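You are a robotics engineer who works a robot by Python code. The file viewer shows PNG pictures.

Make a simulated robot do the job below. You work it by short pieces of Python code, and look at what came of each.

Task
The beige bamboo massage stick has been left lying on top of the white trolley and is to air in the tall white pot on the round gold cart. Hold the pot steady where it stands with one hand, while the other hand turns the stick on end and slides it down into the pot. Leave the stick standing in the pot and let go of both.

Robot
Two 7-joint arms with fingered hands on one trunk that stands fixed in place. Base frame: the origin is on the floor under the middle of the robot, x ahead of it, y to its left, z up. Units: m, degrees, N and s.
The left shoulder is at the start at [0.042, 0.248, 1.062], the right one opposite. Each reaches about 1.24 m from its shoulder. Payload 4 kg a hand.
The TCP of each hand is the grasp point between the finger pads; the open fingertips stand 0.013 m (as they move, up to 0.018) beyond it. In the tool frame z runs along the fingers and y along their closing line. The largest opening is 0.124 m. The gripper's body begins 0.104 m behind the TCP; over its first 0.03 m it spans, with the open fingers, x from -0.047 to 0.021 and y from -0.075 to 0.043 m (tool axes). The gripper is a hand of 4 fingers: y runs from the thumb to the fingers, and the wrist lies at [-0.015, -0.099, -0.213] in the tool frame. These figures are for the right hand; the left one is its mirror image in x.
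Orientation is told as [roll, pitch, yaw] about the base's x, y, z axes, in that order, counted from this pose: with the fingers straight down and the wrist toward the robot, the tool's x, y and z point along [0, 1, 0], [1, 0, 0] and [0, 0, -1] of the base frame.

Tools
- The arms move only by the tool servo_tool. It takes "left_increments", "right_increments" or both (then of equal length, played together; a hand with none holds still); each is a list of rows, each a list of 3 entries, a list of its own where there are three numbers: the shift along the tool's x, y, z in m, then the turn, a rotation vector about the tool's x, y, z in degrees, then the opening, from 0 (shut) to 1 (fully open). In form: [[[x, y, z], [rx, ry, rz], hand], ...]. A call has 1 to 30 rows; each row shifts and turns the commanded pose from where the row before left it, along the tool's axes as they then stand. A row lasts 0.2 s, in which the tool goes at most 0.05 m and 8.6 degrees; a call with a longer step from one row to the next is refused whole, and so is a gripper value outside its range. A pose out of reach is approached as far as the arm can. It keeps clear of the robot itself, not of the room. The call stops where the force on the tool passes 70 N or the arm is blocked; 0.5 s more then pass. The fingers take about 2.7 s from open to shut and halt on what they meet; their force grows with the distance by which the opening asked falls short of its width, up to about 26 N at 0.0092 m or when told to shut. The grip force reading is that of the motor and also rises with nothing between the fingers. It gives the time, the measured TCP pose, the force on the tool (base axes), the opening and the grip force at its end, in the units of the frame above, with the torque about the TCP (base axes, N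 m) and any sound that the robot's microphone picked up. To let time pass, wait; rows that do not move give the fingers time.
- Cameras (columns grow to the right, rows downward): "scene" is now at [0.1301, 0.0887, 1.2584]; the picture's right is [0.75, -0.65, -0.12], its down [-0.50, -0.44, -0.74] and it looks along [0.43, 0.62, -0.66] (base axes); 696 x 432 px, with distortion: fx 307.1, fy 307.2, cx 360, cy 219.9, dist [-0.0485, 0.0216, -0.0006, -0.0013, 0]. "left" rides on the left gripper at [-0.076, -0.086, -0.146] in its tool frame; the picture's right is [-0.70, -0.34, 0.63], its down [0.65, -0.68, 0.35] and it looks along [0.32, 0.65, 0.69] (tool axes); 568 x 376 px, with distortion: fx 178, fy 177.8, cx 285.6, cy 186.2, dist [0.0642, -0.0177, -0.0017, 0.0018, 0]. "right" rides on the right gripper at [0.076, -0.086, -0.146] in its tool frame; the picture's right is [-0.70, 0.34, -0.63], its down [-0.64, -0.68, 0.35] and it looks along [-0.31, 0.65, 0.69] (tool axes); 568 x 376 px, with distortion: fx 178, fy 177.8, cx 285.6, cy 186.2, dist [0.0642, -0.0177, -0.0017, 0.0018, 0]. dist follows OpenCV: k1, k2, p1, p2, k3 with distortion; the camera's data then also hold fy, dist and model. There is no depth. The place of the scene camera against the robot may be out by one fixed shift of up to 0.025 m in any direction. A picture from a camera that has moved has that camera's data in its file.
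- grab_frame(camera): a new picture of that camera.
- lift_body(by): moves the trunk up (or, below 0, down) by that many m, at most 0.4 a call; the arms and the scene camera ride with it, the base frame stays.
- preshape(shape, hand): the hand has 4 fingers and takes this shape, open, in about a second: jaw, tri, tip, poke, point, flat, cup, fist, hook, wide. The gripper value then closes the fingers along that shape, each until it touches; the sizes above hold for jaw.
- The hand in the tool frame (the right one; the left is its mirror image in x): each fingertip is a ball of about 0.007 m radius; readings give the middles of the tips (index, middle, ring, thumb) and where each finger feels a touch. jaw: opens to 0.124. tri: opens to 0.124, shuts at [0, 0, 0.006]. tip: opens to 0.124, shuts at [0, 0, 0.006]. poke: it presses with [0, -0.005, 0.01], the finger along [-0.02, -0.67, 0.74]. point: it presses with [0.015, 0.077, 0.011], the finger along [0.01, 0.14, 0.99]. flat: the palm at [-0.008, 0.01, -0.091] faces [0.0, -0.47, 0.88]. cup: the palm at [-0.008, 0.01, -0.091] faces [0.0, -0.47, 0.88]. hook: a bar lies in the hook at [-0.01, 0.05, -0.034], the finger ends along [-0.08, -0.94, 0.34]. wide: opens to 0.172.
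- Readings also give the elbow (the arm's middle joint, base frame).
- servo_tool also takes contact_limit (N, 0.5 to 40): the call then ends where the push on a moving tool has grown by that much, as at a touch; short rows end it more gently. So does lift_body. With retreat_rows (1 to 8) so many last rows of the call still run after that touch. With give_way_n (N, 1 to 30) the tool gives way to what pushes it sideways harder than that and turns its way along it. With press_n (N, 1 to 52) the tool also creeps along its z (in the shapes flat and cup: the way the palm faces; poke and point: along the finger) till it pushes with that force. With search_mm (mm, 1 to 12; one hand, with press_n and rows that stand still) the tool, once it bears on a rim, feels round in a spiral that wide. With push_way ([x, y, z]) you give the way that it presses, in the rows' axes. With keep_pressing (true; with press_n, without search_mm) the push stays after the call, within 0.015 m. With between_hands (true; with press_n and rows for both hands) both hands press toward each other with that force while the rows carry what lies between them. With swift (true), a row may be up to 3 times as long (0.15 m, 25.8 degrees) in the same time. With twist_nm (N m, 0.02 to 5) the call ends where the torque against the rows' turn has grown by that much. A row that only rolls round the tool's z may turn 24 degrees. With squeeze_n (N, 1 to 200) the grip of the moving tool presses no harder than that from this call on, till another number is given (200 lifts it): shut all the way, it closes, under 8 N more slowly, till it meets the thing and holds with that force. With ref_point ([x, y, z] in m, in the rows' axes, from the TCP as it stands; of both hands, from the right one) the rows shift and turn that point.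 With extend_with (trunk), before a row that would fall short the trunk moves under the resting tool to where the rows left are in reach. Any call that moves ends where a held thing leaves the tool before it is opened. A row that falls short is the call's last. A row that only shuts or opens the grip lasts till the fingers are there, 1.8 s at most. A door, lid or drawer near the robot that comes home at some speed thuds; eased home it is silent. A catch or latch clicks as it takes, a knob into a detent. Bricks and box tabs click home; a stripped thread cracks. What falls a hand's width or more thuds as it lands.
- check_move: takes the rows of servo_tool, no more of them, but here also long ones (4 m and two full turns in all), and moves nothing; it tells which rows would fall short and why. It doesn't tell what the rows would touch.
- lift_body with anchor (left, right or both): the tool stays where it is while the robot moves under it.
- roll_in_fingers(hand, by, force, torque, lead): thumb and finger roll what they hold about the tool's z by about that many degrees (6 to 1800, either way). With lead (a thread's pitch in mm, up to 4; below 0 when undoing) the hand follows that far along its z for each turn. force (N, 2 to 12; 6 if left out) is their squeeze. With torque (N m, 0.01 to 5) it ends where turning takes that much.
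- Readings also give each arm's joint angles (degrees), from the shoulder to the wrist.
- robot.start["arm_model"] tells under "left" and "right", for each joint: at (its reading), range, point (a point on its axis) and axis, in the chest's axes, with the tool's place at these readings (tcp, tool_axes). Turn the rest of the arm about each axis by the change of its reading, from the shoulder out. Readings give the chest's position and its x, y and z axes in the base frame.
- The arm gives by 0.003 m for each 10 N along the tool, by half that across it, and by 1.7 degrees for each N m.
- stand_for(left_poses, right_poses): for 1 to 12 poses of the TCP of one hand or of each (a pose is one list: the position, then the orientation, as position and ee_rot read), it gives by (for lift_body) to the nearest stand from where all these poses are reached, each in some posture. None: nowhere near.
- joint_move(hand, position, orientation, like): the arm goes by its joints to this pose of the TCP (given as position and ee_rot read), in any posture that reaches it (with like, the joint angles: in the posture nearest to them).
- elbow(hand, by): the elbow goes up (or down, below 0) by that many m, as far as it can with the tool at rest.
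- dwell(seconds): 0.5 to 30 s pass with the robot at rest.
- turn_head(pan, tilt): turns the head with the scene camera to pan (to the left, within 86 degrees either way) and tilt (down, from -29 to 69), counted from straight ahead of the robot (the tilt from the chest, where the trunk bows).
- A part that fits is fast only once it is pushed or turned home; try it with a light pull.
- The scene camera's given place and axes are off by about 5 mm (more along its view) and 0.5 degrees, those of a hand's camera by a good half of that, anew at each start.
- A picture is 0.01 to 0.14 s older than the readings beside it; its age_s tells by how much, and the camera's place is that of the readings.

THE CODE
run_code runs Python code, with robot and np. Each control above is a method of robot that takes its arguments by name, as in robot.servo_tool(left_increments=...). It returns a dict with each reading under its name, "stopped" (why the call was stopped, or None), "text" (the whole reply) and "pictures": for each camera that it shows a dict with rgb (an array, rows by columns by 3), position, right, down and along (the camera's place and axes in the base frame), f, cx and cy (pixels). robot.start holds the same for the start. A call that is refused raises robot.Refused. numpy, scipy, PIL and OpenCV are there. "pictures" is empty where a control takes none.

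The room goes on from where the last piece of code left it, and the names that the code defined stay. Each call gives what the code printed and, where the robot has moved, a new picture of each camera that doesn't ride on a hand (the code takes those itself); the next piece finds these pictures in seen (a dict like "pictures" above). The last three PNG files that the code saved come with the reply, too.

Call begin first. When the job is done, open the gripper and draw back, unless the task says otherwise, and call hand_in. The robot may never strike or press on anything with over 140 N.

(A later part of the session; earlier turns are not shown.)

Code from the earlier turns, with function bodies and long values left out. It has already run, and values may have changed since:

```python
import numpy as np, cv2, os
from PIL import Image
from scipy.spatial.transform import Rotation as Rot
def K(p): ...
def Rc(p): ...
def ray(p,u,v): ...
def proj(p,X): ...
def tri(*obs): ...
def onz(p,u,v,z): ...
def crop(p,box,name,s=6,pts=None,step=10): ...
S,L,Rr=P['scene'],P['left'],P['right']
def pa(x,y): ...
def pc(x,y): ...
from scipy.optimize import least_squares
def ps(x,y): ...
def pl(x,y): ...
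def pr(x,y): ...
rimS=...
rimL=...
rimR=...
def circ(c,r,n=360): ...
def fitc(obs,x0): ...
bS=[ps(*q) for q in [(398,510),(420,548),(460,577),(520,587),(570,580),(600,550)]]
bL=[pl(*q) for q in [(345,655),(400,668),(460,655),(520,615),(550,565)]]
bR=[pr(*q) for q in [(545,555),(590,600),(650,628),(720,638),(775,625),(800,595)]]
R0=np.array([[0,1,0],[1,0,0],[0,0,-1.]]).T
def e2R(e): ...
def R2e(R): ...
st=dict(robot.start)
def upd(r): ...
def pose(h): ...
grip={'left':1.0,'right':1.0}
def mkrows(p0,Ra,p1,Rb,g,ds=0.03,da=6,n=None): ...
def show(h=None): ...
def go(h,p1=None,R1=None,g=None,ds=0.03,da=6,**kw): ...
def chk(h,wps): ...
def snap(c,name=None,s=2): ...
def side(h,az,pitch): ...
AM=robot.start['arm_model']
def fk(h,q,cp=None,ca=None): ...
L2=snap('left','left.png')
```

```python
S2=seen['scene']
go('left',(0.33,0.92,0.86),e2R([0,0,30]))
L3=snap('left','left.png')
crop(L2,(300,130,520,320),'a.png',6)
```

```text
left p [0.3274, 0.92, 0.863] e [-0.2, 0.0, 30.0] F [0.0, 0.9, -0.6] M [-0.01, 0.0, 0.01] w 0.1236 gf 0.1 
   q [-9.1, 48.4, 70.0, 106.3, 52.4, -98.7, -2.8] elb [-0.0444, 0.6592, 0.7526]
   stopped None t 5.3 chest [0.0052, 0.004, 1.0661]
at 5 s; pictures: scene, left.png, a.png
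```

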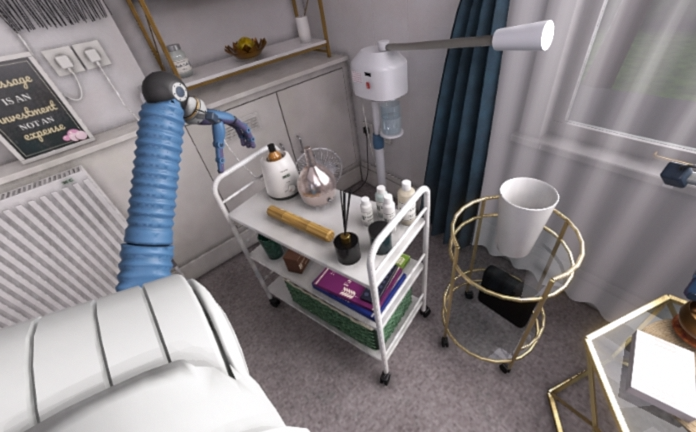

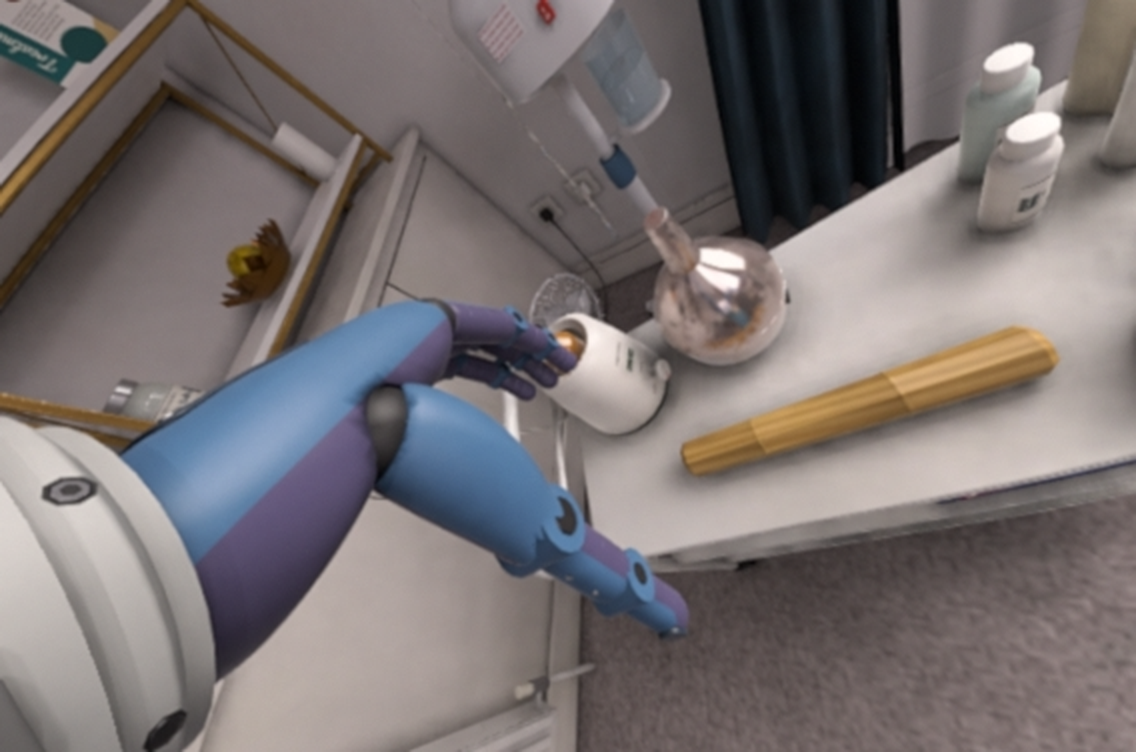

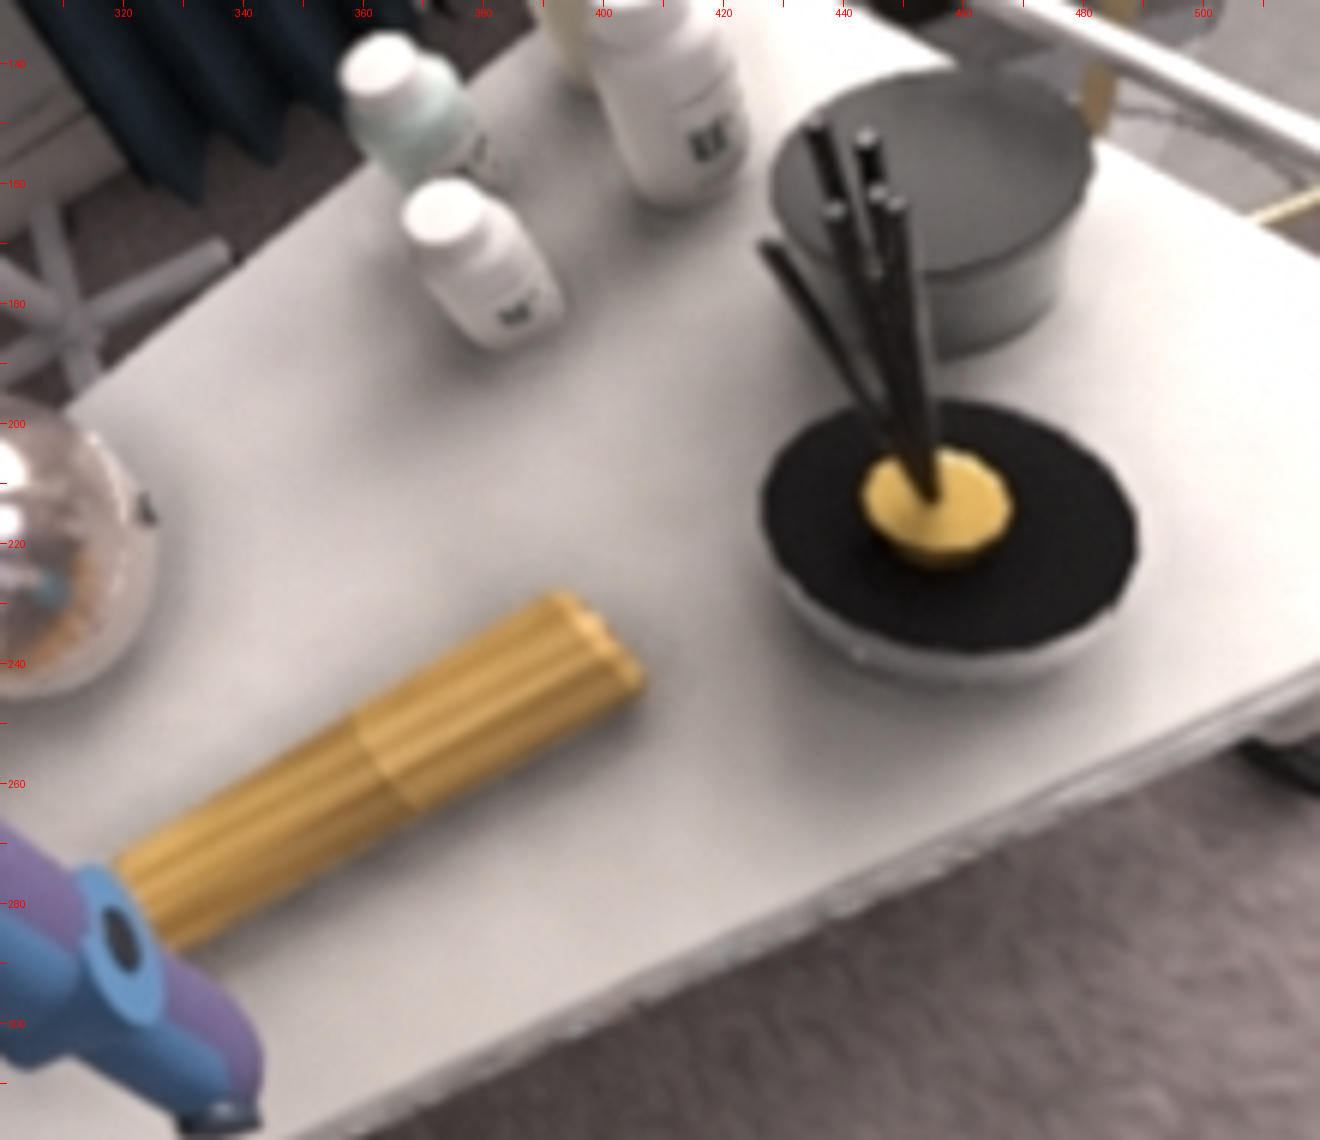

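```python
def stickmask(p,seed):
    im=p['rgb'].astype(float); s=4
    im=cv2.resize(im,None,fx=s,fy=s,interpolation=cv2.INTER_CUBIC)
    c=(im[...,0]-im[...,2])/(im[...,0]+im[...,2]+20)
    m=(c>0.19).astype(np.uint8)
    n,lab=cv2.connectedComponents(m)
    l=lab[int((seed[1]+.5)*s),int((seed[0]+.5)*s)]
    m=(lab==l).astype(np.uint8)
    cs,_=cv2.findContours(m,cv2.RETR_EXTERNAL,cv2.CHAIN_APPROX_NONE)
    c=max(cs,key=len)[:,0].astype(float)
    return (c+.5)/s-.5
def cylpts(a,b,r,ch=0.004):
    d=(b-a)/np.linalg.norm(b-a); u=np.cross(d,[0.3,0.1,1]);u/=np.linalg.norm(u);v=np.cross(d,u)
    t=np.linspace(0,2*np.pi,48,endpoint=False); ring=np.outer(np.cos(t),u)+np.outer(np.sin(t),v)
    Lh=np.linalg.norm(b-a)
    return np.vstack([a+(r-ch)*ring,b+(r-ch)*ring]+[a+d*s+r*ring for s in np.linspace(ch,Lh-ch,3)])
def und(p,uv): return cv2.undistortPointsIter(np.array(uv,float)[:,None],K(p),np.array(p['dist'],float),None,None,(3,100,1e-9))[:,0]*p['f']
def sil(p,X,U):
    c=(X-p['position'])@Rc(p).T; q=c[:,:2]/c[:,2:]*p['f']
    from scipy.spatial import ConvexHull
    eq=ConvexHull(q).equations
    return (U@eq[:,:2].T+eq[:,2]).max(1)
cS=stickmask(S2,(300,223))[::6]; c0=stickmask(L,(325,355)); c0=c0[c0[:,1]<373][::6]
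c2=stickmask(L2,(375,250)); c2=c2[c2[:,0]>332][::6]; c3=stickmask(L3,(430,200))[::6]
def fitcyl(obs,x0):
    Us=[und(p,c) for p,c in obs]
    f=lambda x: np.concatenate([sil(p,cylpts(x[:3],x[3:6],x[6]),U) for (p,c),U in zip(obs,Us)])
    s=least_squares(f,x0,loss='soft_l1',x_scale=0.01,diff_step=1e-4); return s.x,s.fun.std()
x0=np.array([.439,.705,.619,.369,.972,.619,.02])
for obs in [[(L,c0),(L2,c2),(L3,c3)],[(L,c0),(L2,c2),(L3,c3),(S2,cS)]]:
    x,e=fitcyl(obs,x0); print(x,e,np.linalg.norm(x[:3]-x[3:6]),np.degrees(np.arctan2(x[4]-x[1],x[3]-x[0])))
crop(L3,(330,140,550,250),'a.png',6,pts=c3)
def p2(x,y): return (300+x/6-.5,130+y/6-.5)
print('gold',tri((L,*pc(513,803)),(L2,*p2(938,500))))
print('small',tri((L,*pc(135,482)),(L2,*p2(445,210)),(L3,516,63)))
print('green',tri((L,*pc(72,343)),(L2,*p2(380,65)),(L3,504,29)))
print('reed',tri((L,*pc(212,802)),(L2,*p2(768,245))))
print('diff',tri((L,190,332),(L3,327,108)))
```

```text
[0.4436 0.7073 0.6025 0.375  0.9763 0.6084 0.0195] 0.28815705486403365 0.27763637301739535 104.30379035626078
[0.4433 0.7075 0.6039 0.3743 0.9755 0.611  0.0194] 0.4147827577972555 0.2768663868601162 104.42706064949951
gold (array([0.4405, 0.6187, 0.6687]), [0.0007, 0.0007])
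small (array([0.5744, 0.6835, 0.6823]), [0.0016, 0.0012, 0.0008])
green (array([0.6369, 0.6789, 0.692 ]), [0.0014, 0.0015, 0.0004])
reed (array([0.4629, 0.6322, 0.8041]), [0.0007, 0.0007])
diff (array([0.5447, 0.9134, 0.795 ]), [0.0014, 0.0014])
at 5 s; pictures: a.png
```

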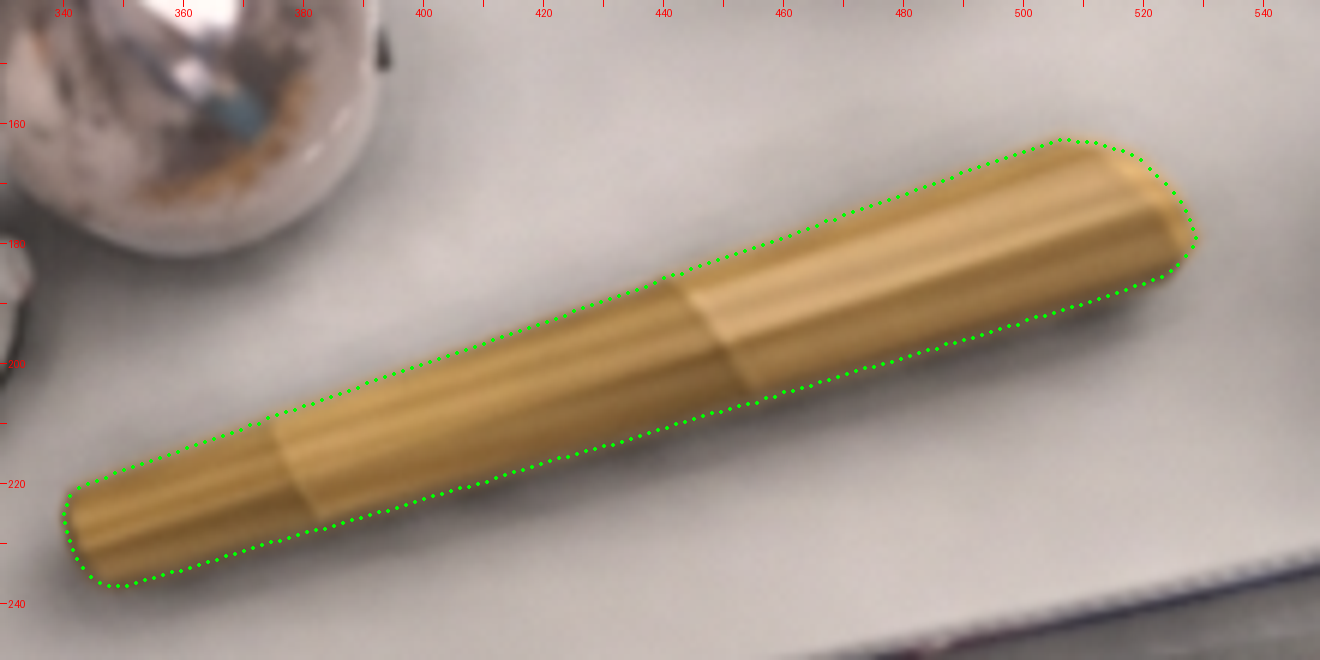

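```python
for q in [(475,244),(500,256),(520,268),(575,300),(605,318)]: print('curtain',onz(S,*q,0.02))
for q in [(520,349),(395,415),(402,632),(570,672)]: print('table',onz(Rr,q[0]/2,q[1]/2,0.45))
print(tri((S,588,337),(Rr,197.5,207.5),(L,449,21)))
print(tri((S,668,296),(Rr,260,174.5)))
go('right',(0.76,0.17,0.88),e2R([0,0,15]))
R1=snap('right','right.png')
```

```text
curtain [1.2273 0.6414 0.02  ]
curtain [1.24   0.5029 0.02  ]
curtain [1.2358 0.3933 0.02  ]
curtain [1.2309 0.1361 0.02  ]
curtain [1.2259 0.0163 0.02  ]
table [ 1.0351 -0.0485  0.45  ]
table [0.7688 0.0544 0.45  ]
table [ 0.5508 -0.1286  0.45  ]
table [ 0.5989 -0.4123  0.45  ]
(array([0.781 , 0.0774, 0.5351]), [0.0737, 0.0464, 0.1189])
(array([ 1.0457, -0.0511,  0.4374]), [0.0002, 0.0002])
right p [0.7609, 0.1695, 0.8814] e [0.0, 0.2, 14.9] F [0.4, -0.3, 0.7] M [0.0, 0.01, 0.03] w 0.1235 gf 0.1 
   q [83.0, 10.6, -66.5, 95.3, 42.7, -92.1, 57.0] elb [0.5406, -0.3078, 0.9342]
   stopped None t 7.7 chest [0.0066, 0.0052, 1.0662]
at 8 s; pictures: scene, right.png
```

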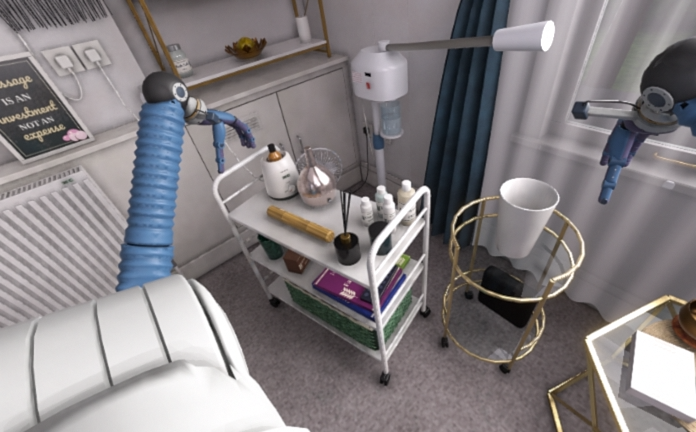

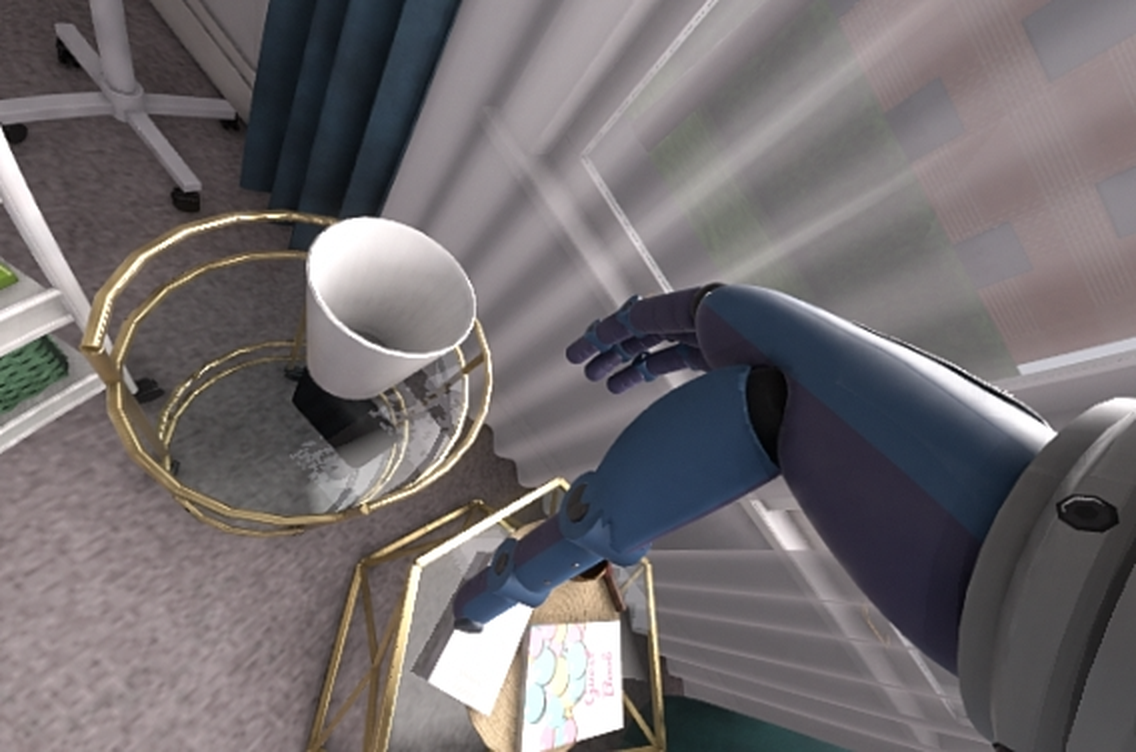

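```python
go('right',(0.91,0.27,0.82),e2R([0,0,15]))
R2=snap('right','right.png')
crop(R1,(30,90,260,280),'a.png',5)
uv=proj(R2,[.864,.336,.71])[0].astype(int); print(uv)
crop(R2,(uv[0]-100,min(uv[1]-90,376-180),uv[0]+100,min(376,uv[1]+90)),'b.png',6)
```

```text
right p [0.9092, 0.2684, 0.8228] e [-0.1, -0.2, 15.0] F [0.3, 0.4, 0.3] M [0.03, 0.0, 0.02] w 0.1235 gf 0.0 
   q [89.5, -3.7, -75.6, 60.0, 46.6, -72.1, 49.0] elb [0.5551, -0.1779, 0.9843]
   stopped None t 10.3 chest [0.0076, 0.0054, 1.065]
[165 225]
at 10 s; pictures: scene, right.png, a.png, b.png
```

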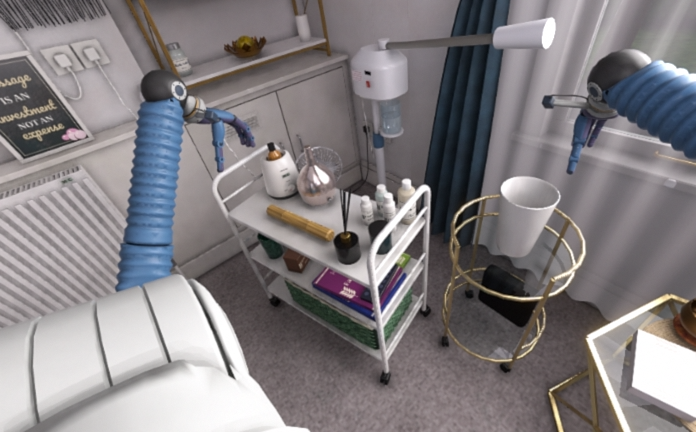

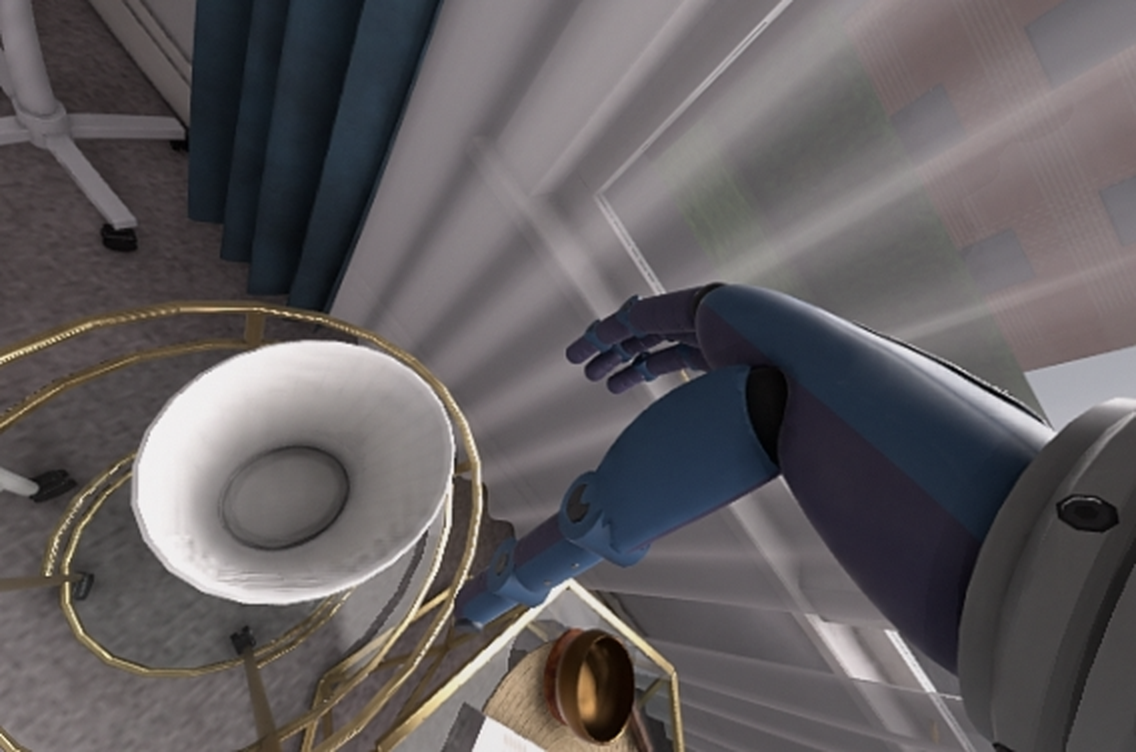

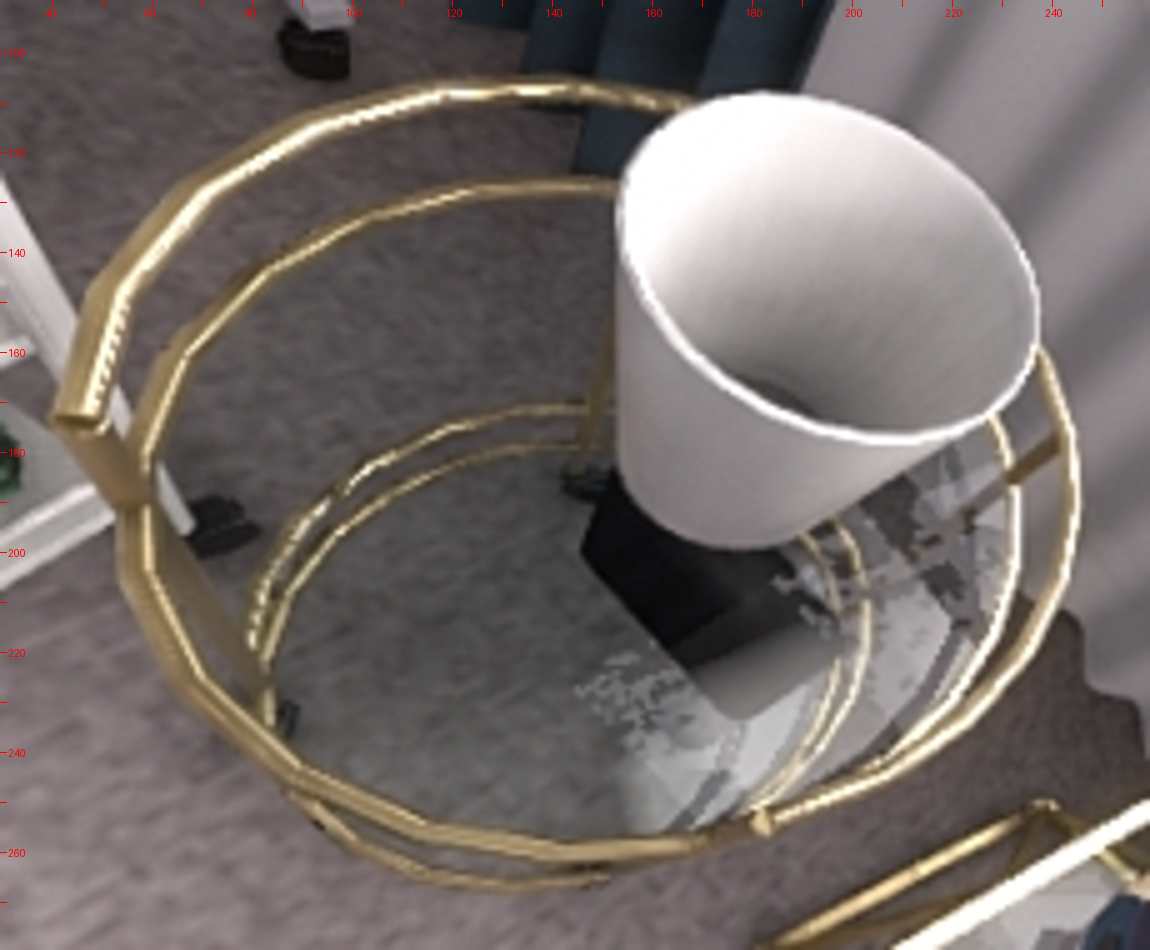

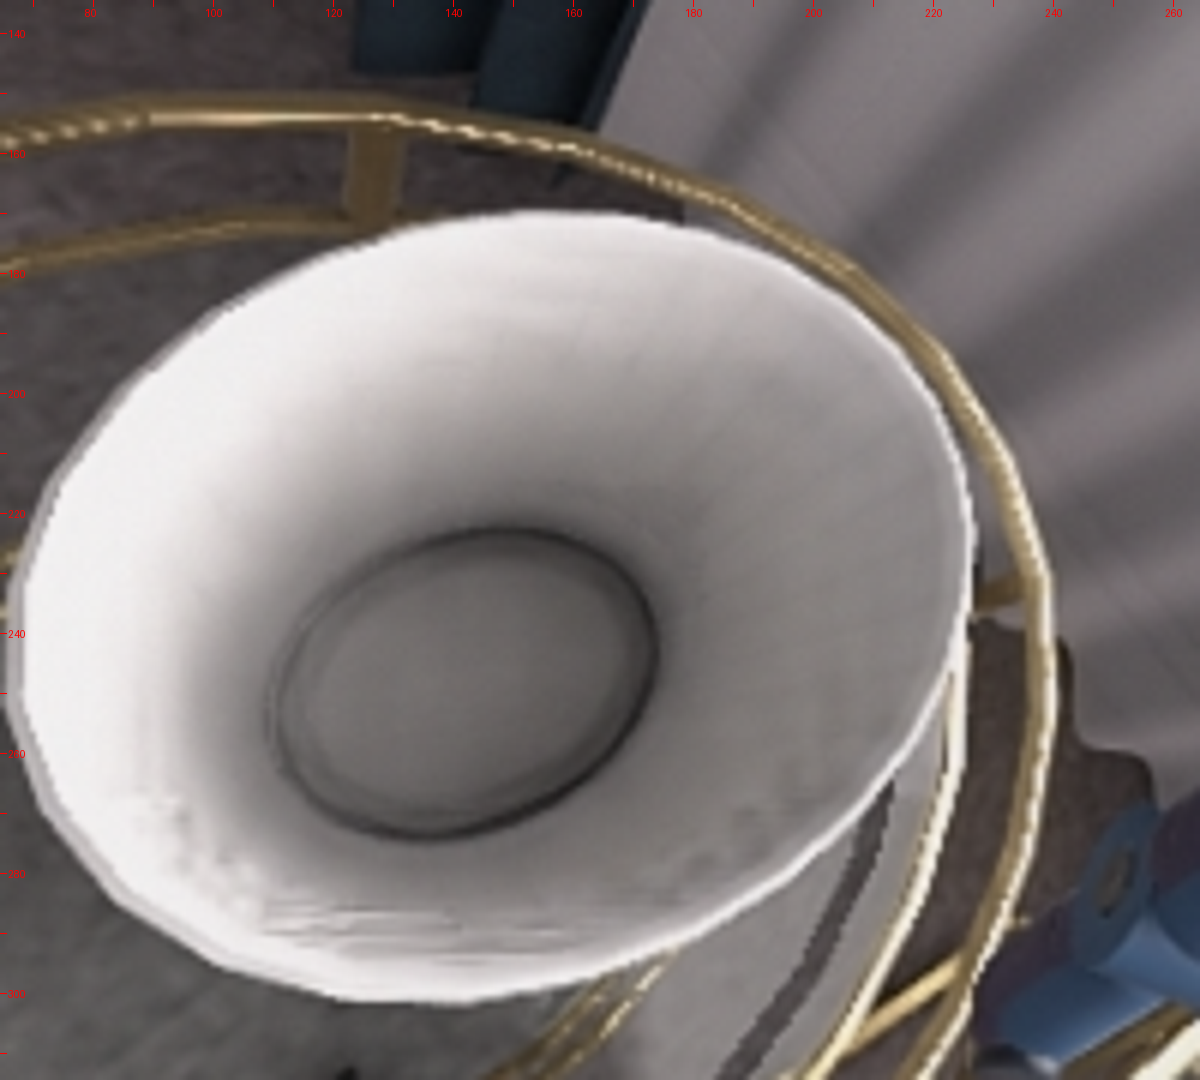

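```python
def q1(x,y): return (30+x/5-.5,90+y/5-.5)
def q2(x,y): return (65+x/6-.5,135+y/6-.5)
rim1=[q1(*q) for q in [(615,215),(627,160),(680,110),(760,91),(850,105),(940,155),(1010,230),(1040,310),(1025,375),(980,422),(900,444),(800,425),(700,368),(640,295)]]
rim2=[q2(*q) for q in [(4,660),(40,490),(140,350),(280,262),(420,220),(560,210),(700,230),(850,305),(940,410),(974,540),(950,700),(870,815),(700,933),(560,990),(440,1005),(220,965),(110,895),(35,790)]]
print(fitc([(Rr,rimR),(R1,rim1),(R2,rim2)],[.86,.33,.71,.07]))
print(fitc([(Rr,rimR),(R1,rim1),(R2,rim2),(L,rimL)],[.86,.33,.71,.07]))
b1=[q1(*q) for q in [(622,465),(645,510),(690,540),(740,548),(790,540)]]
print('base',fitc([(Rr,bR),(R1,b1),(L,bL)],[.86,.33,.51,.05]))
f2=[q2(*q) for q in [(272,715),(300,630),(380,562),(500,528),(600,558),(655,640),(630,720),(550,795),(430,836),(330,812)]]
f1=[q1(*q) for q in [(745,378),(780,387),(808,407)]]
print('floor',fitc([(R2,f2),(R1,f1)],[.86,.33,.52,.05]))
rail1=[q1(*q) for q in [(110,300),(200,195),(315,128),(440,93),(570,88),(680,100),(1060,400),(1072,500),(1055,600),(1020,660),(965,720),(880,778),(790,812)]]
rail2=[q2(*q) for q in [(10,135),(150,110),(380,115),(580,152),(730,200),(850,275),(940,365),(1005,470),(1040,590),(1043,720),(1020,850),(965,975)]]
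rail0=[pr(*q) for q in [(90,145),(200,105),(340,100),(960,410),(1020,510),(1047,600),(1035,700),(985,765),(880,800)]]
print('rail',fitc([(Rr,rail0),(R1,rail1),(R2,rail2)],[.85,.33,.58,.18]))
print('postR',tri((Rr,*pr(800,826)),(R1,*q1(763,820))))
print('postL',tri((L,*pl(508,835)),(R1,*q1(80,415))))
```

```text
(array([0.8625, 0.3339, 0.7153, 0.0735]), np.float64(0.001803147455598044), np.float64(0.0007441802265693872))
(array([0.8636, 0.335 , 0.7114, 0.0744]), np.float64(0.0035241255703006374), np.float64(0.0014748113004191133))
base (array([0.8645, 0.3356, 0.5051, 0.0513]), np.float64(0.002157414333107685), np.float64(0.0009497564209806379))
floor (array([0.861 , 0.3359, 0.5184, 0.0454]), np.float64(0.0009515767190738222), np.float64(0.000529018505531601))
rail (array([0.8377, 0.3336, 0.5824, 0.1758]), np.float64(0.004206013057218802), np.float64(0.0013938797979127708))
postR (array([0.7482, 0.1822, 0.5804]), [0.0008, 0.0008])
postL (array([0.6839, 0.4219, 0.5794]), [0.003, 0.003])
at 10 s; pictures: none, as the robot has not moved
```

```python
POT=np.array([0.863,0.335])
go('right',(0.82,0.12,0.84),e2R([0,0,15]))
A=np.array([0.4436,0.7073,0.605]);B=np.array([0.375,0.9763,0.605]);d=(B-A)/np.linalg.norm(B-A)
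G=A+d*0.055; RG=e2R([15,0,14.3])
go('left',G+[0,0.02,0.25],RG)
go('left',G+[0,0,0.08],RG,g=0.6)
upd(robot.dwell(seconds=0.5)); print(st['left_fingertips'],st['left_gripper_width'])
L4=snap('left','left.png')
crop(snap('scene'),(180,80,440,300),'a.png',5)
```

```text
right p [0.8185, 0.1227, 0.8393] e [-0.2, -0.6, 15.0] F [0.1, -0.8, 0.1] M [0.0, -0.02, 0.01] w 0.1235 gf 0.2 
   q [88.4, 16.7, -76.8, 91.2, 48.5, -79.4, 57.7] elb [0.5425, -0.3634, 0.975]
   stopped None t 12.0 chest [0.0061, 0.0051, 1.0658]
left p [0.4299, 0.7804, 0.8564] e [15.5, 0.1, 14.9] F [-0.1, 0.2, -0.8] M [0.0, 0.04, -0.01] w 0.1236 gf 0.1 
   q [-10.5, 52.0, 52.9, 122.0, 46.9, -94.9, 1.0] elb [-0.0369, 0.6785, 0.7743]
   stopped None t 13.7 chest [0.0066, 0.0036, 1.0645]
left p [0.4318, 0.7597, 0.685] e [14.9, 0.1, 14.0] F [0.7, -0.8, -0.1] M [0.04, 0.03, -0.01] w 0.0771 gf 4.0 
   q [-15.0, 40.3, 43.8, 120.5, 36.9, -80.4, -1.9] elb [-0.0877, 0.6041, 0.7034]
   stopped None t 15.4 chest [0.0062, 0.0034, 1.0645]
[[-0.0075, 0.0446, 0.0048], [0.009, 0.0441, 0.0045], [0.0252, 0.0454, -0.0005], [0.0, -0.045, 0.0044]] 0.0738
at 16 s; pictures: scene, left.png, a.png
```

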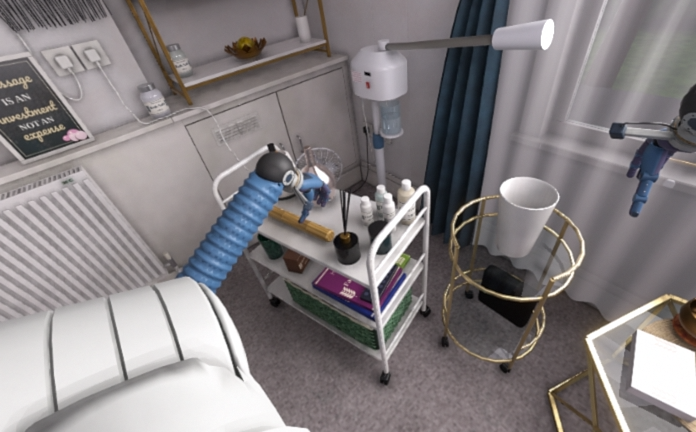

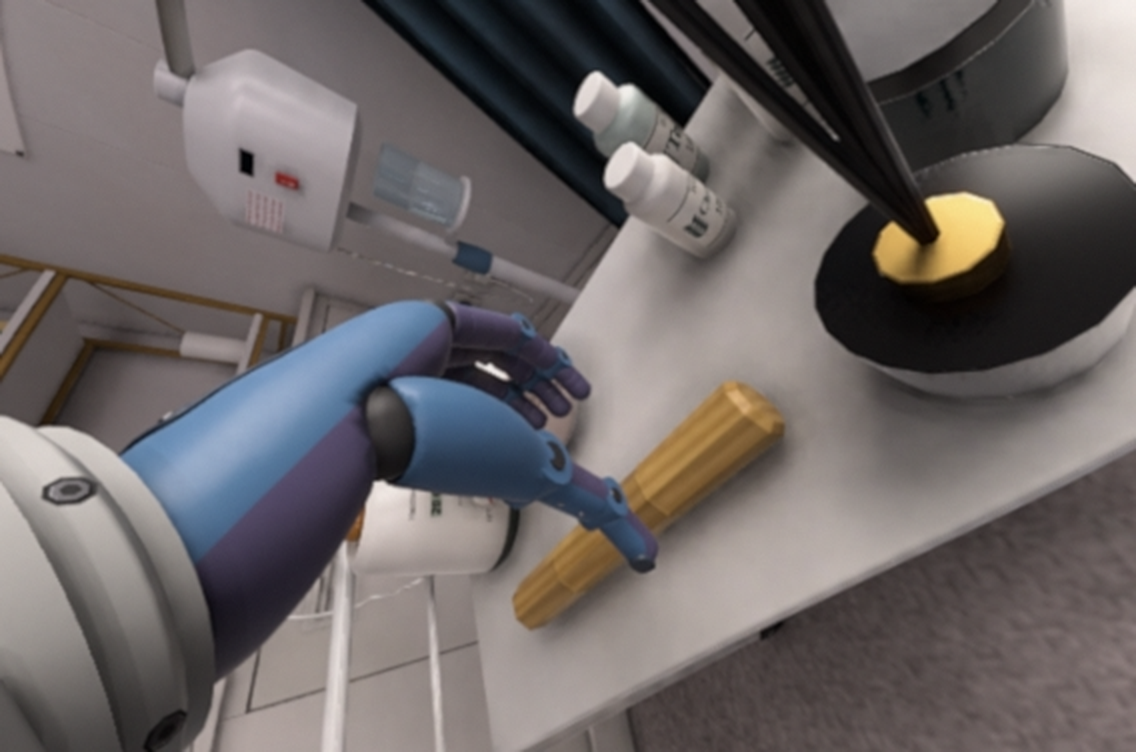

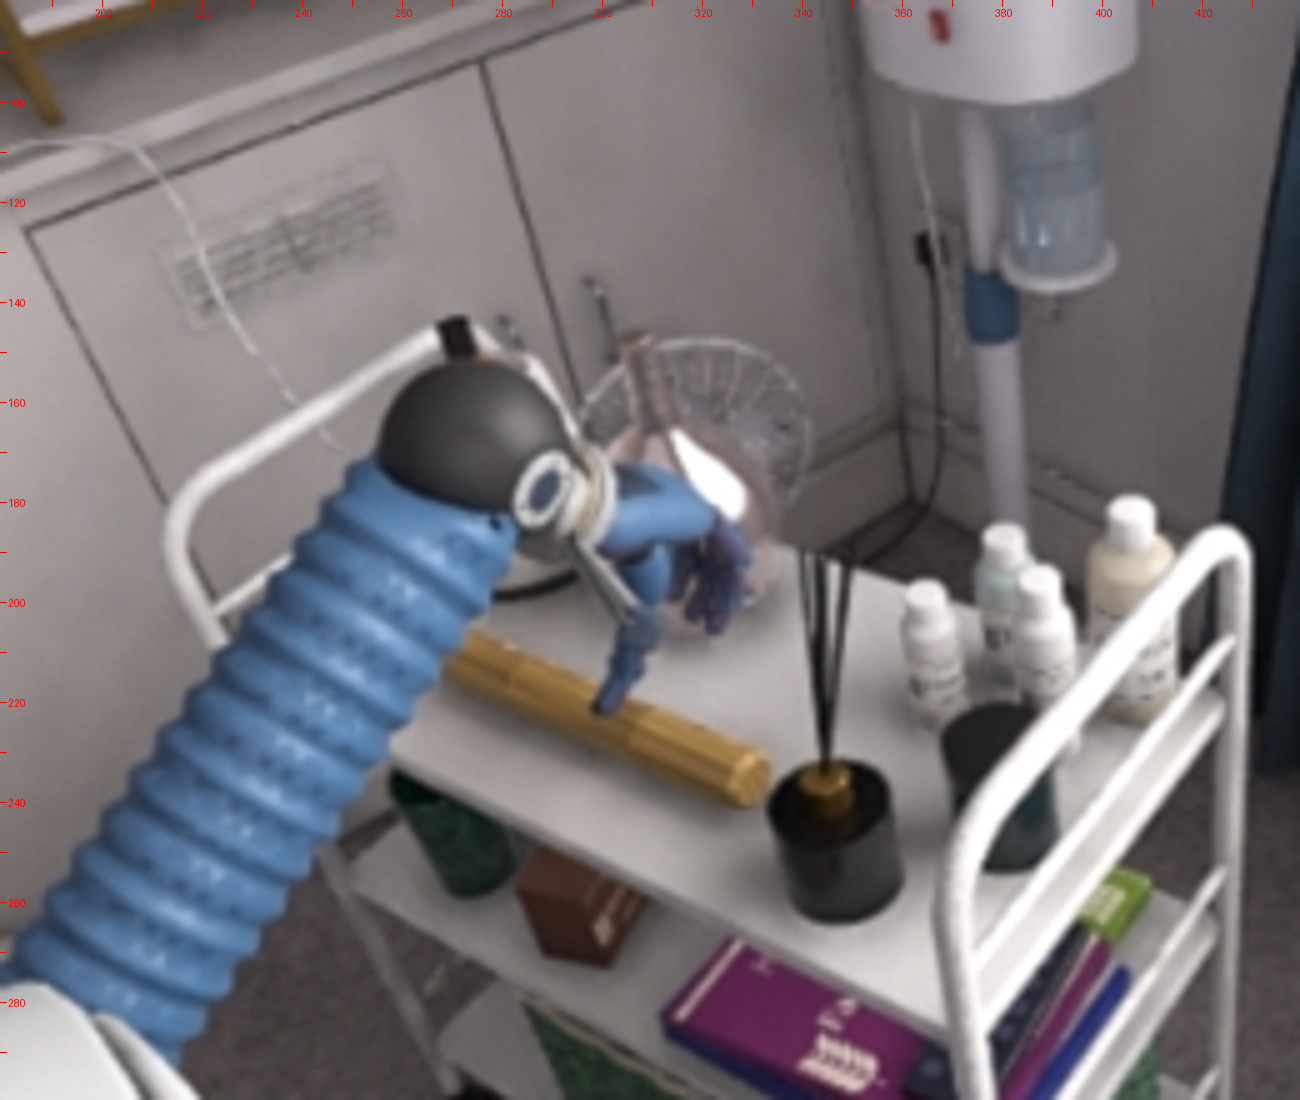

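```python
c4a=stickmask(L4,(350,225)); c4a=c4a[c4a[:,0]>333][::6]
c4b=stickmask(L4,(275,295)); c4b=c4b[c4b[:,1]>290][::6]
c4=np.vstack([c4a,c4b])
for obs in [[(L,c0),(L2,c2),(L3,c3),(L4,c4)],[(L3,c3),(L4,c4)],[(L2,c2),(L3,c3),(L4,c4)]]:
    x,e=fitcyl(obs,x0); print(x,e,np.linalg.norm(x[:3]-x[3:6]),np.degrees(np.arctan2(x[4]-x[1],x[3]-x[0])))
p,R=pose('left')
print(proj(L4,p+np.array(st['left_fingertips'])@R.T)*2)
```

```text
[0.4432 0.7074 0.6013 0.3759 0.9784 0.6029 0.0198] 0.5277218309912222 0.2792558126271328 103.96176585699156
[0.4432 0.7076 0.6009 0.376  0.9785 0.6027 0.02  ] 0.5345416978699522 0.27915800618681025 103.9343894040018
[0.4438 0.7076 0.5999 0.376  0.9787 0.6025 0.02  ] 0.5267790814083924 0.2794927520174693 104.04573183918477
[[577.9765 381.0094]
 [558.9025 398.6755]
 [534.8292 411.0989]
 [638.1127 536.0246]]
at 16 s; pictures: none, as the robot has not moved
```

```python
A=np.array([0.4434,0.7075,0.602]);B=np.array([0.376,0.9785,0.602]);d=(B-A)/np.linalg.norm(B-A)
G=A+d*0.055; RG=e2R([15,0,14.0])
go('left',G+[0,0,0.03],RG,ds=0.015)
r=go('left',G+[0,0,-0.004],RG,ds=0.005,contact_limit=4)
print(r['text'])
L5=snap('left','left.png')
```

```text
left p [0.4277, 0.763, 0.6302] e [14.9, 0.1, 14.0] F [-0.1, 1.4, -0.3] M [0.0, -0.02, 0.01] w 0.0738 gf 0.0 
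   q [-16.0, 37.3, 41.2, 117.9, 34.2, -75.1, -3.2] elb [-0.0993, 0.5796, 0.6855]
   stopped None t 17.2 chest [0.0062, 0.0033, 1.0645]
left p [0.4324, 0.7578, 0.5993] e [15.0, -0.2, 13.9] F [0.2, -0.3, 2.1] M [0.02, -0.13, -0.01] w 0.0741 gf 0.0 
   q [-15.8, 35.8, 38.9, 116.4, 32.0, -72.0, -3.4] elb [-0.1022, 0.571, 0.6769]
   stopped None t 18.9 chest [0.0062, 0.0026, 1.0649]
clock: 18.9
left_position: [0.4324, 0.7578, 0.5993]
left_ee_rot: [15.0, -0.2, 13.9]
left_force: [0.2, -0.3, 2.1]
left_moment: [0.02, -0.13, -0.01]
left_gripper_width: 0.0741
left_grip_force: 0.0
left_shape: jaw
left_fingertips: [[-0.0075, 0.0446, 0.0048], [0.009, 0.0441, 0.0045], [0.0252, 0.0454, -0.0005], [0.0, -0.045, 0.0044]]
left_touch: [[-0.0125, 0.0449, 0.0125], -, -, -]
left_joint angles: [-15.8, 35.8, 38.9, 116.4, 32.0, -72.0, -3.4]
left_elbow: [-0.1022, 0.571, 0.6769]
right_position: [0.8182, 0.1236, 0.8398]
right_ee_rot: [-0.1, -0.3, 14.9]
right_force: [-0.1, 0.4, -0.7]
right_moment: [0.02, -0.03, 0.03]
right_gripper_width: 0.1235
right_grip_force: 0.1
right_shape: jaw
right_fingertips: [[0.008, 0.0686, 0.0051], [-0.0089, 0.069, 0.0053], [-0.0262, 0.0696, -0.0002], [0.0007, -0.0685, 0.0004]]
right_joint angles: [88.5, 16.5, -76.8, 91.0, 48.6, -79.6, 57.6]
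right_elbow: [0.544, -0.3606, 0.9761]
left joints allow a turn about the tool's z of: [200.0, -260.0]
trunk travel left (down, up): [-0.225, 0.253]
chest position: [0.0062, 0.0026, 1.0649]
chest axes: [[0.9875, -0.0005, -0.1574], [0.0, 1.0, -0.0032], [0.1574, 0.0032, 0.9875]]
head pan, tilt: [49.7, 35.5]
at 19 s; pictures: scene, left.png
```

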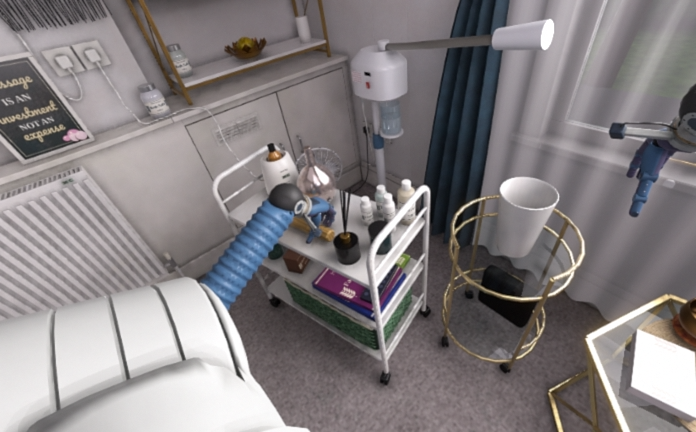

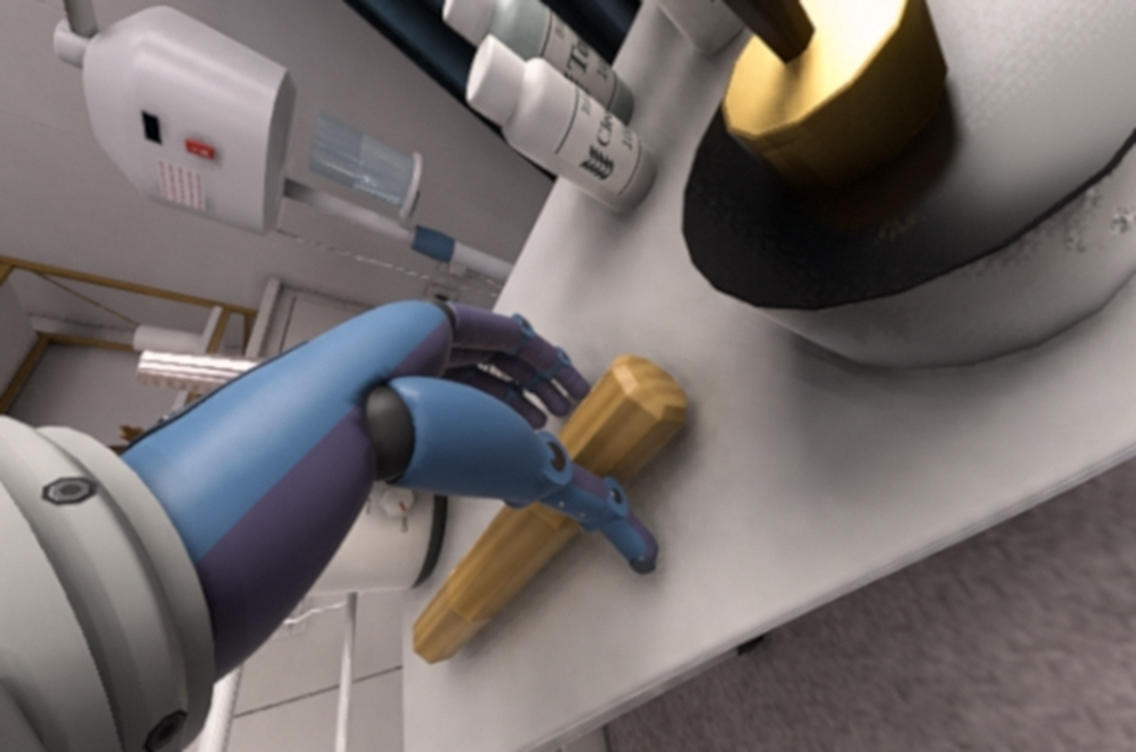

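```python
def rel(h,dp,g=None,n=None,ds=0.01,**kw):
    p0,Ra=pose(h)
    if g is not None: grip[h]=g
    rows=mkrows(p0,Ra,p0+np.array(dp,float),Ra,grip[h],ds,6,n)
    r=upd(robot.servo_tool(**{h+'_increments':rows},**kw)); show(h); print('   touch',r.get(h+'_touch'), [k for k in r if 'sound' in k or 'hear' in k]); return r
rel('left',[-0.001,0,0.0025])
rel('left',[0,0,0],g=0.4)
r=rel('left',[0,0,0],g=0.0,n=5)
print(r['text'])
L6=snap('left','left.png')
```

```text
left p [0.4314, 0.7588, 0.6028] e [15.0, -0.2, 13.9] F [0.2, -2.0, -0.1] M [-0.03, -0.01, 0.0] w 0.0742 gf 0.0 
   q [-16.0, 35.7, 39.2, 116.6, 32.1, -72.2, -3.4] elb [-0.1044, 0.5705, 0.6781]
   stopped None t 19.4 chest [0.0064, 0.0028, 1.0648]
   touch None []
left p [0.4315, 0.7586, 0.6032] e [15.0, -0.3, 13.8] F [1.3, -0.1, 3.1] M [-0.02, -0.02, -0.06] w 0.0488 gf 4.3 
   q [-16.0, 35.8, 39.2, 116.6, 32.2, -72.2, -3.5] elb [-0.1034, 0.5702, 0.6786]
   stopped None t 20.9 chest [0.0064, 0.0026, 1.0649]
   touch [[-0.0074, 0.0263, 0.0049], [0.0097, 0.0261, 0.0053], [0.0252, 0.0255, 0.0003], [-0.0032, -0.0135, -0.0124]] []
left p [0.4312, 0.7586, 0.6036] e [15.0, -0.2, 13.6] F [-0.4, 0.6, 4.0] M [0.0, -0.09, -0.15] w 0.045 gf 23.7 
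   q [-16.0, 35.8, 39.3, 116.6, 32.3, -72.1, -3.6] elb [-0.1034, 0.5702, 0.6786]
   stopped None t 22.4 chest [0.0062, 0.0025, 1.0649]
   touch [[-0.0088, 0.0279, 0.0055], [0.0095, 0.0256, 0.0051], [0.0254, 0.0263, -0.0003], [-0.003, -0.011, -0.0133]] []
clock: 22.4
left_position: [0.4312, 0.7586, 0.6036]
left_ee_rot: [15.0, -0.2, 13.6]
left_force: [-0.4, 0.6, 4.0]
left_mean force: [0.93, -0.06, 2.82]
left_moment: [0.0, -0.09, -0.15]
left_gripper_width: 0.045
left_grip_force: 23.7
left_shape: jaw
left_fingertips: [[-0.0088, 0.0311, 0.0053], [0.009, 0.0308, 0.0051], [0.0262, 0.0312, 0.0003], [0.0014, -0.0256, 0.0072]]
left_touch: [[-0.0088, 0.0279, 0.0055], [0.0095, 0.0256, 0.0051], [0.0254, 0.0263, -0.0003], [-0.003, -0.011, -0.0133]]
left_joint angles: [-16.0, 35.8, 39.3, 116.6, 32.3, -72.1, -3.6]
left_elbow: [-0.1034, 0.5702, 0.6786]
right_position: [0.8183, 0.1236, 0.8396]
right_ee_rot: [-0.1, -0.3, 14.9]
right_force: [-0.1, 0.0, 0.4]
right_mean force: [-0.11, 0.03, -0.24]
right_moment: [0.01, 0.04, 0.0]
right_gripper_width: 0.1235
right_grip_force: 0.0
right_shape: jaw
right_fingertips: [[0.008, 0.0686, 0.0051], [-0.0089, 0.069, 0.0053], [-0.0262, 0.0696, -0.0002], [0.0007, -0.0685, 0.0004]]
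right_joint angles: [88.5, 16.4, -76.8, 90.9, 48.6, -79.6, 57.6]
right_elbow: [0.544, -0.3606, 0.9761]
left joints allow a turn about the tool's z of: [200.0, -260.0]
trunk travel left (down, up): [-0.225, 0.253]
chest position: [0.0062, 0.0025, 1.0649]
chest axes: [[0.9875, -0.0005, -0.1574], [0.0, 1.0, -0.0031], [0.1574, 0.003, 0.9875]]
head pan, tilt: [49.7, 35.5]
at 22 s; pictures: scene, left.png
```

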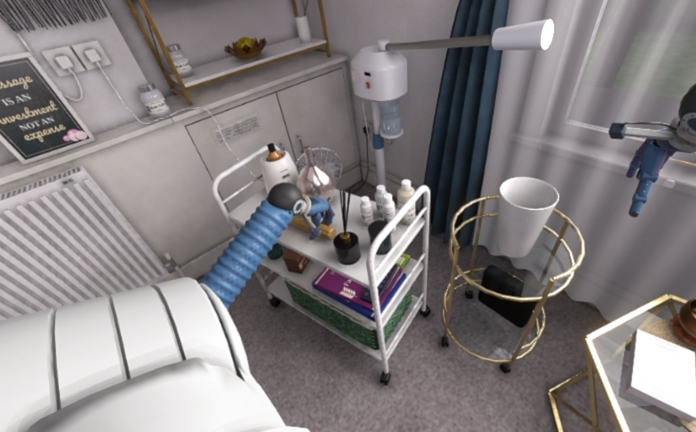

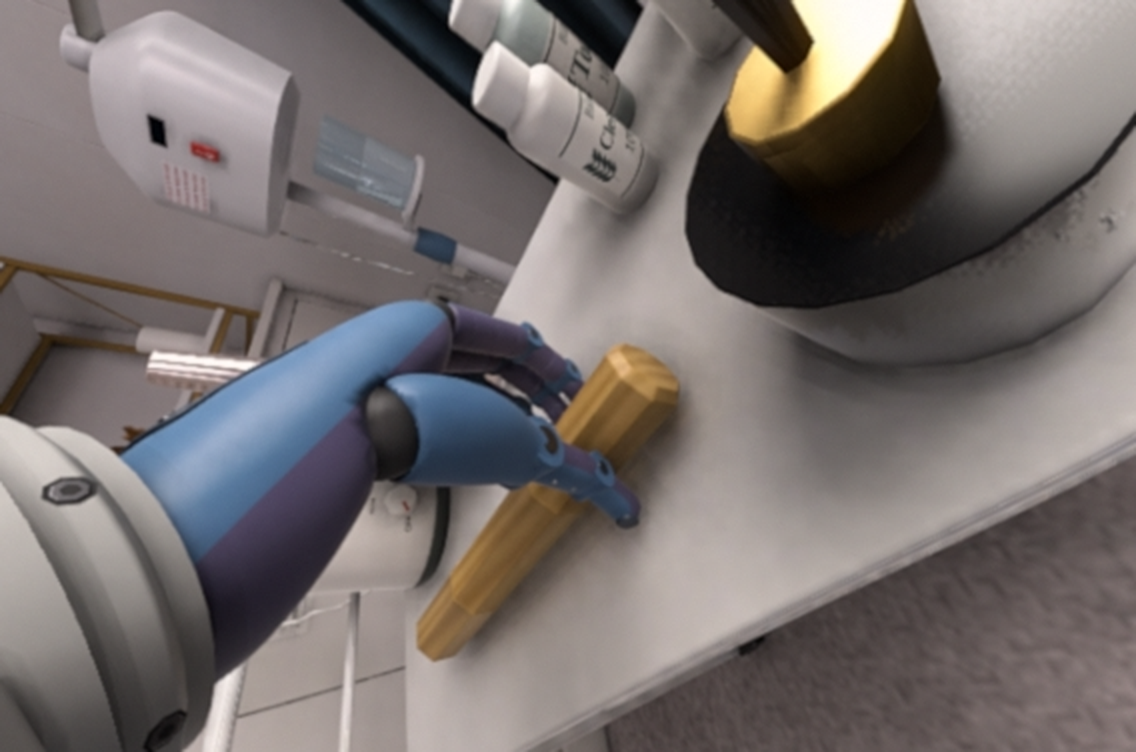

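```python
rel('left',[0,0,0.025],ds=0.005)
r=upd(robot.dwell(seconds=1.5)); print(r['left_mean force'],r['left_moment'],r.get('left_touch'),r['left_gripper_width'])
L7=snap('left','left.png')
crop(snap('scene'),(220,140,440,300),'a.png',5)
```

```text
left p [0.4319, 0.758, 0.6274] e [15.0, -0.2, 13.8] F [0.3, -0.5, -0.7] M [-0.02, 0.0, -0.02] w 0.0431 gf 25.9 
   q [-15.9, 37.0, 40.6, 118.1, 33.6, -74.5, -3.0] elb [-0.1031, 0.5787, 0.6824]
   stopped None t 24.0 chest [0.0064, 0.0029, 1.0649]
   touch [[-0.0087, 0.0272, 0.0058], [0.0094, 0.0256, 0.005], [0.0243, 0.0253, 0.0006], [-0.0031, -0.0122, -0.0114]] []
[0.39, 0.01, -1.39] [-0.07, -0.02, 0.0] [[-0.0086, 0.0267, 0.005], [0.0091, 0.0264, 0.0054], [0.024, 0.0254, 0.0015], [-0.0035, -0.0111, -0.011]] 0.043
at 26 s; pictures: scene, left.png, a.png
```

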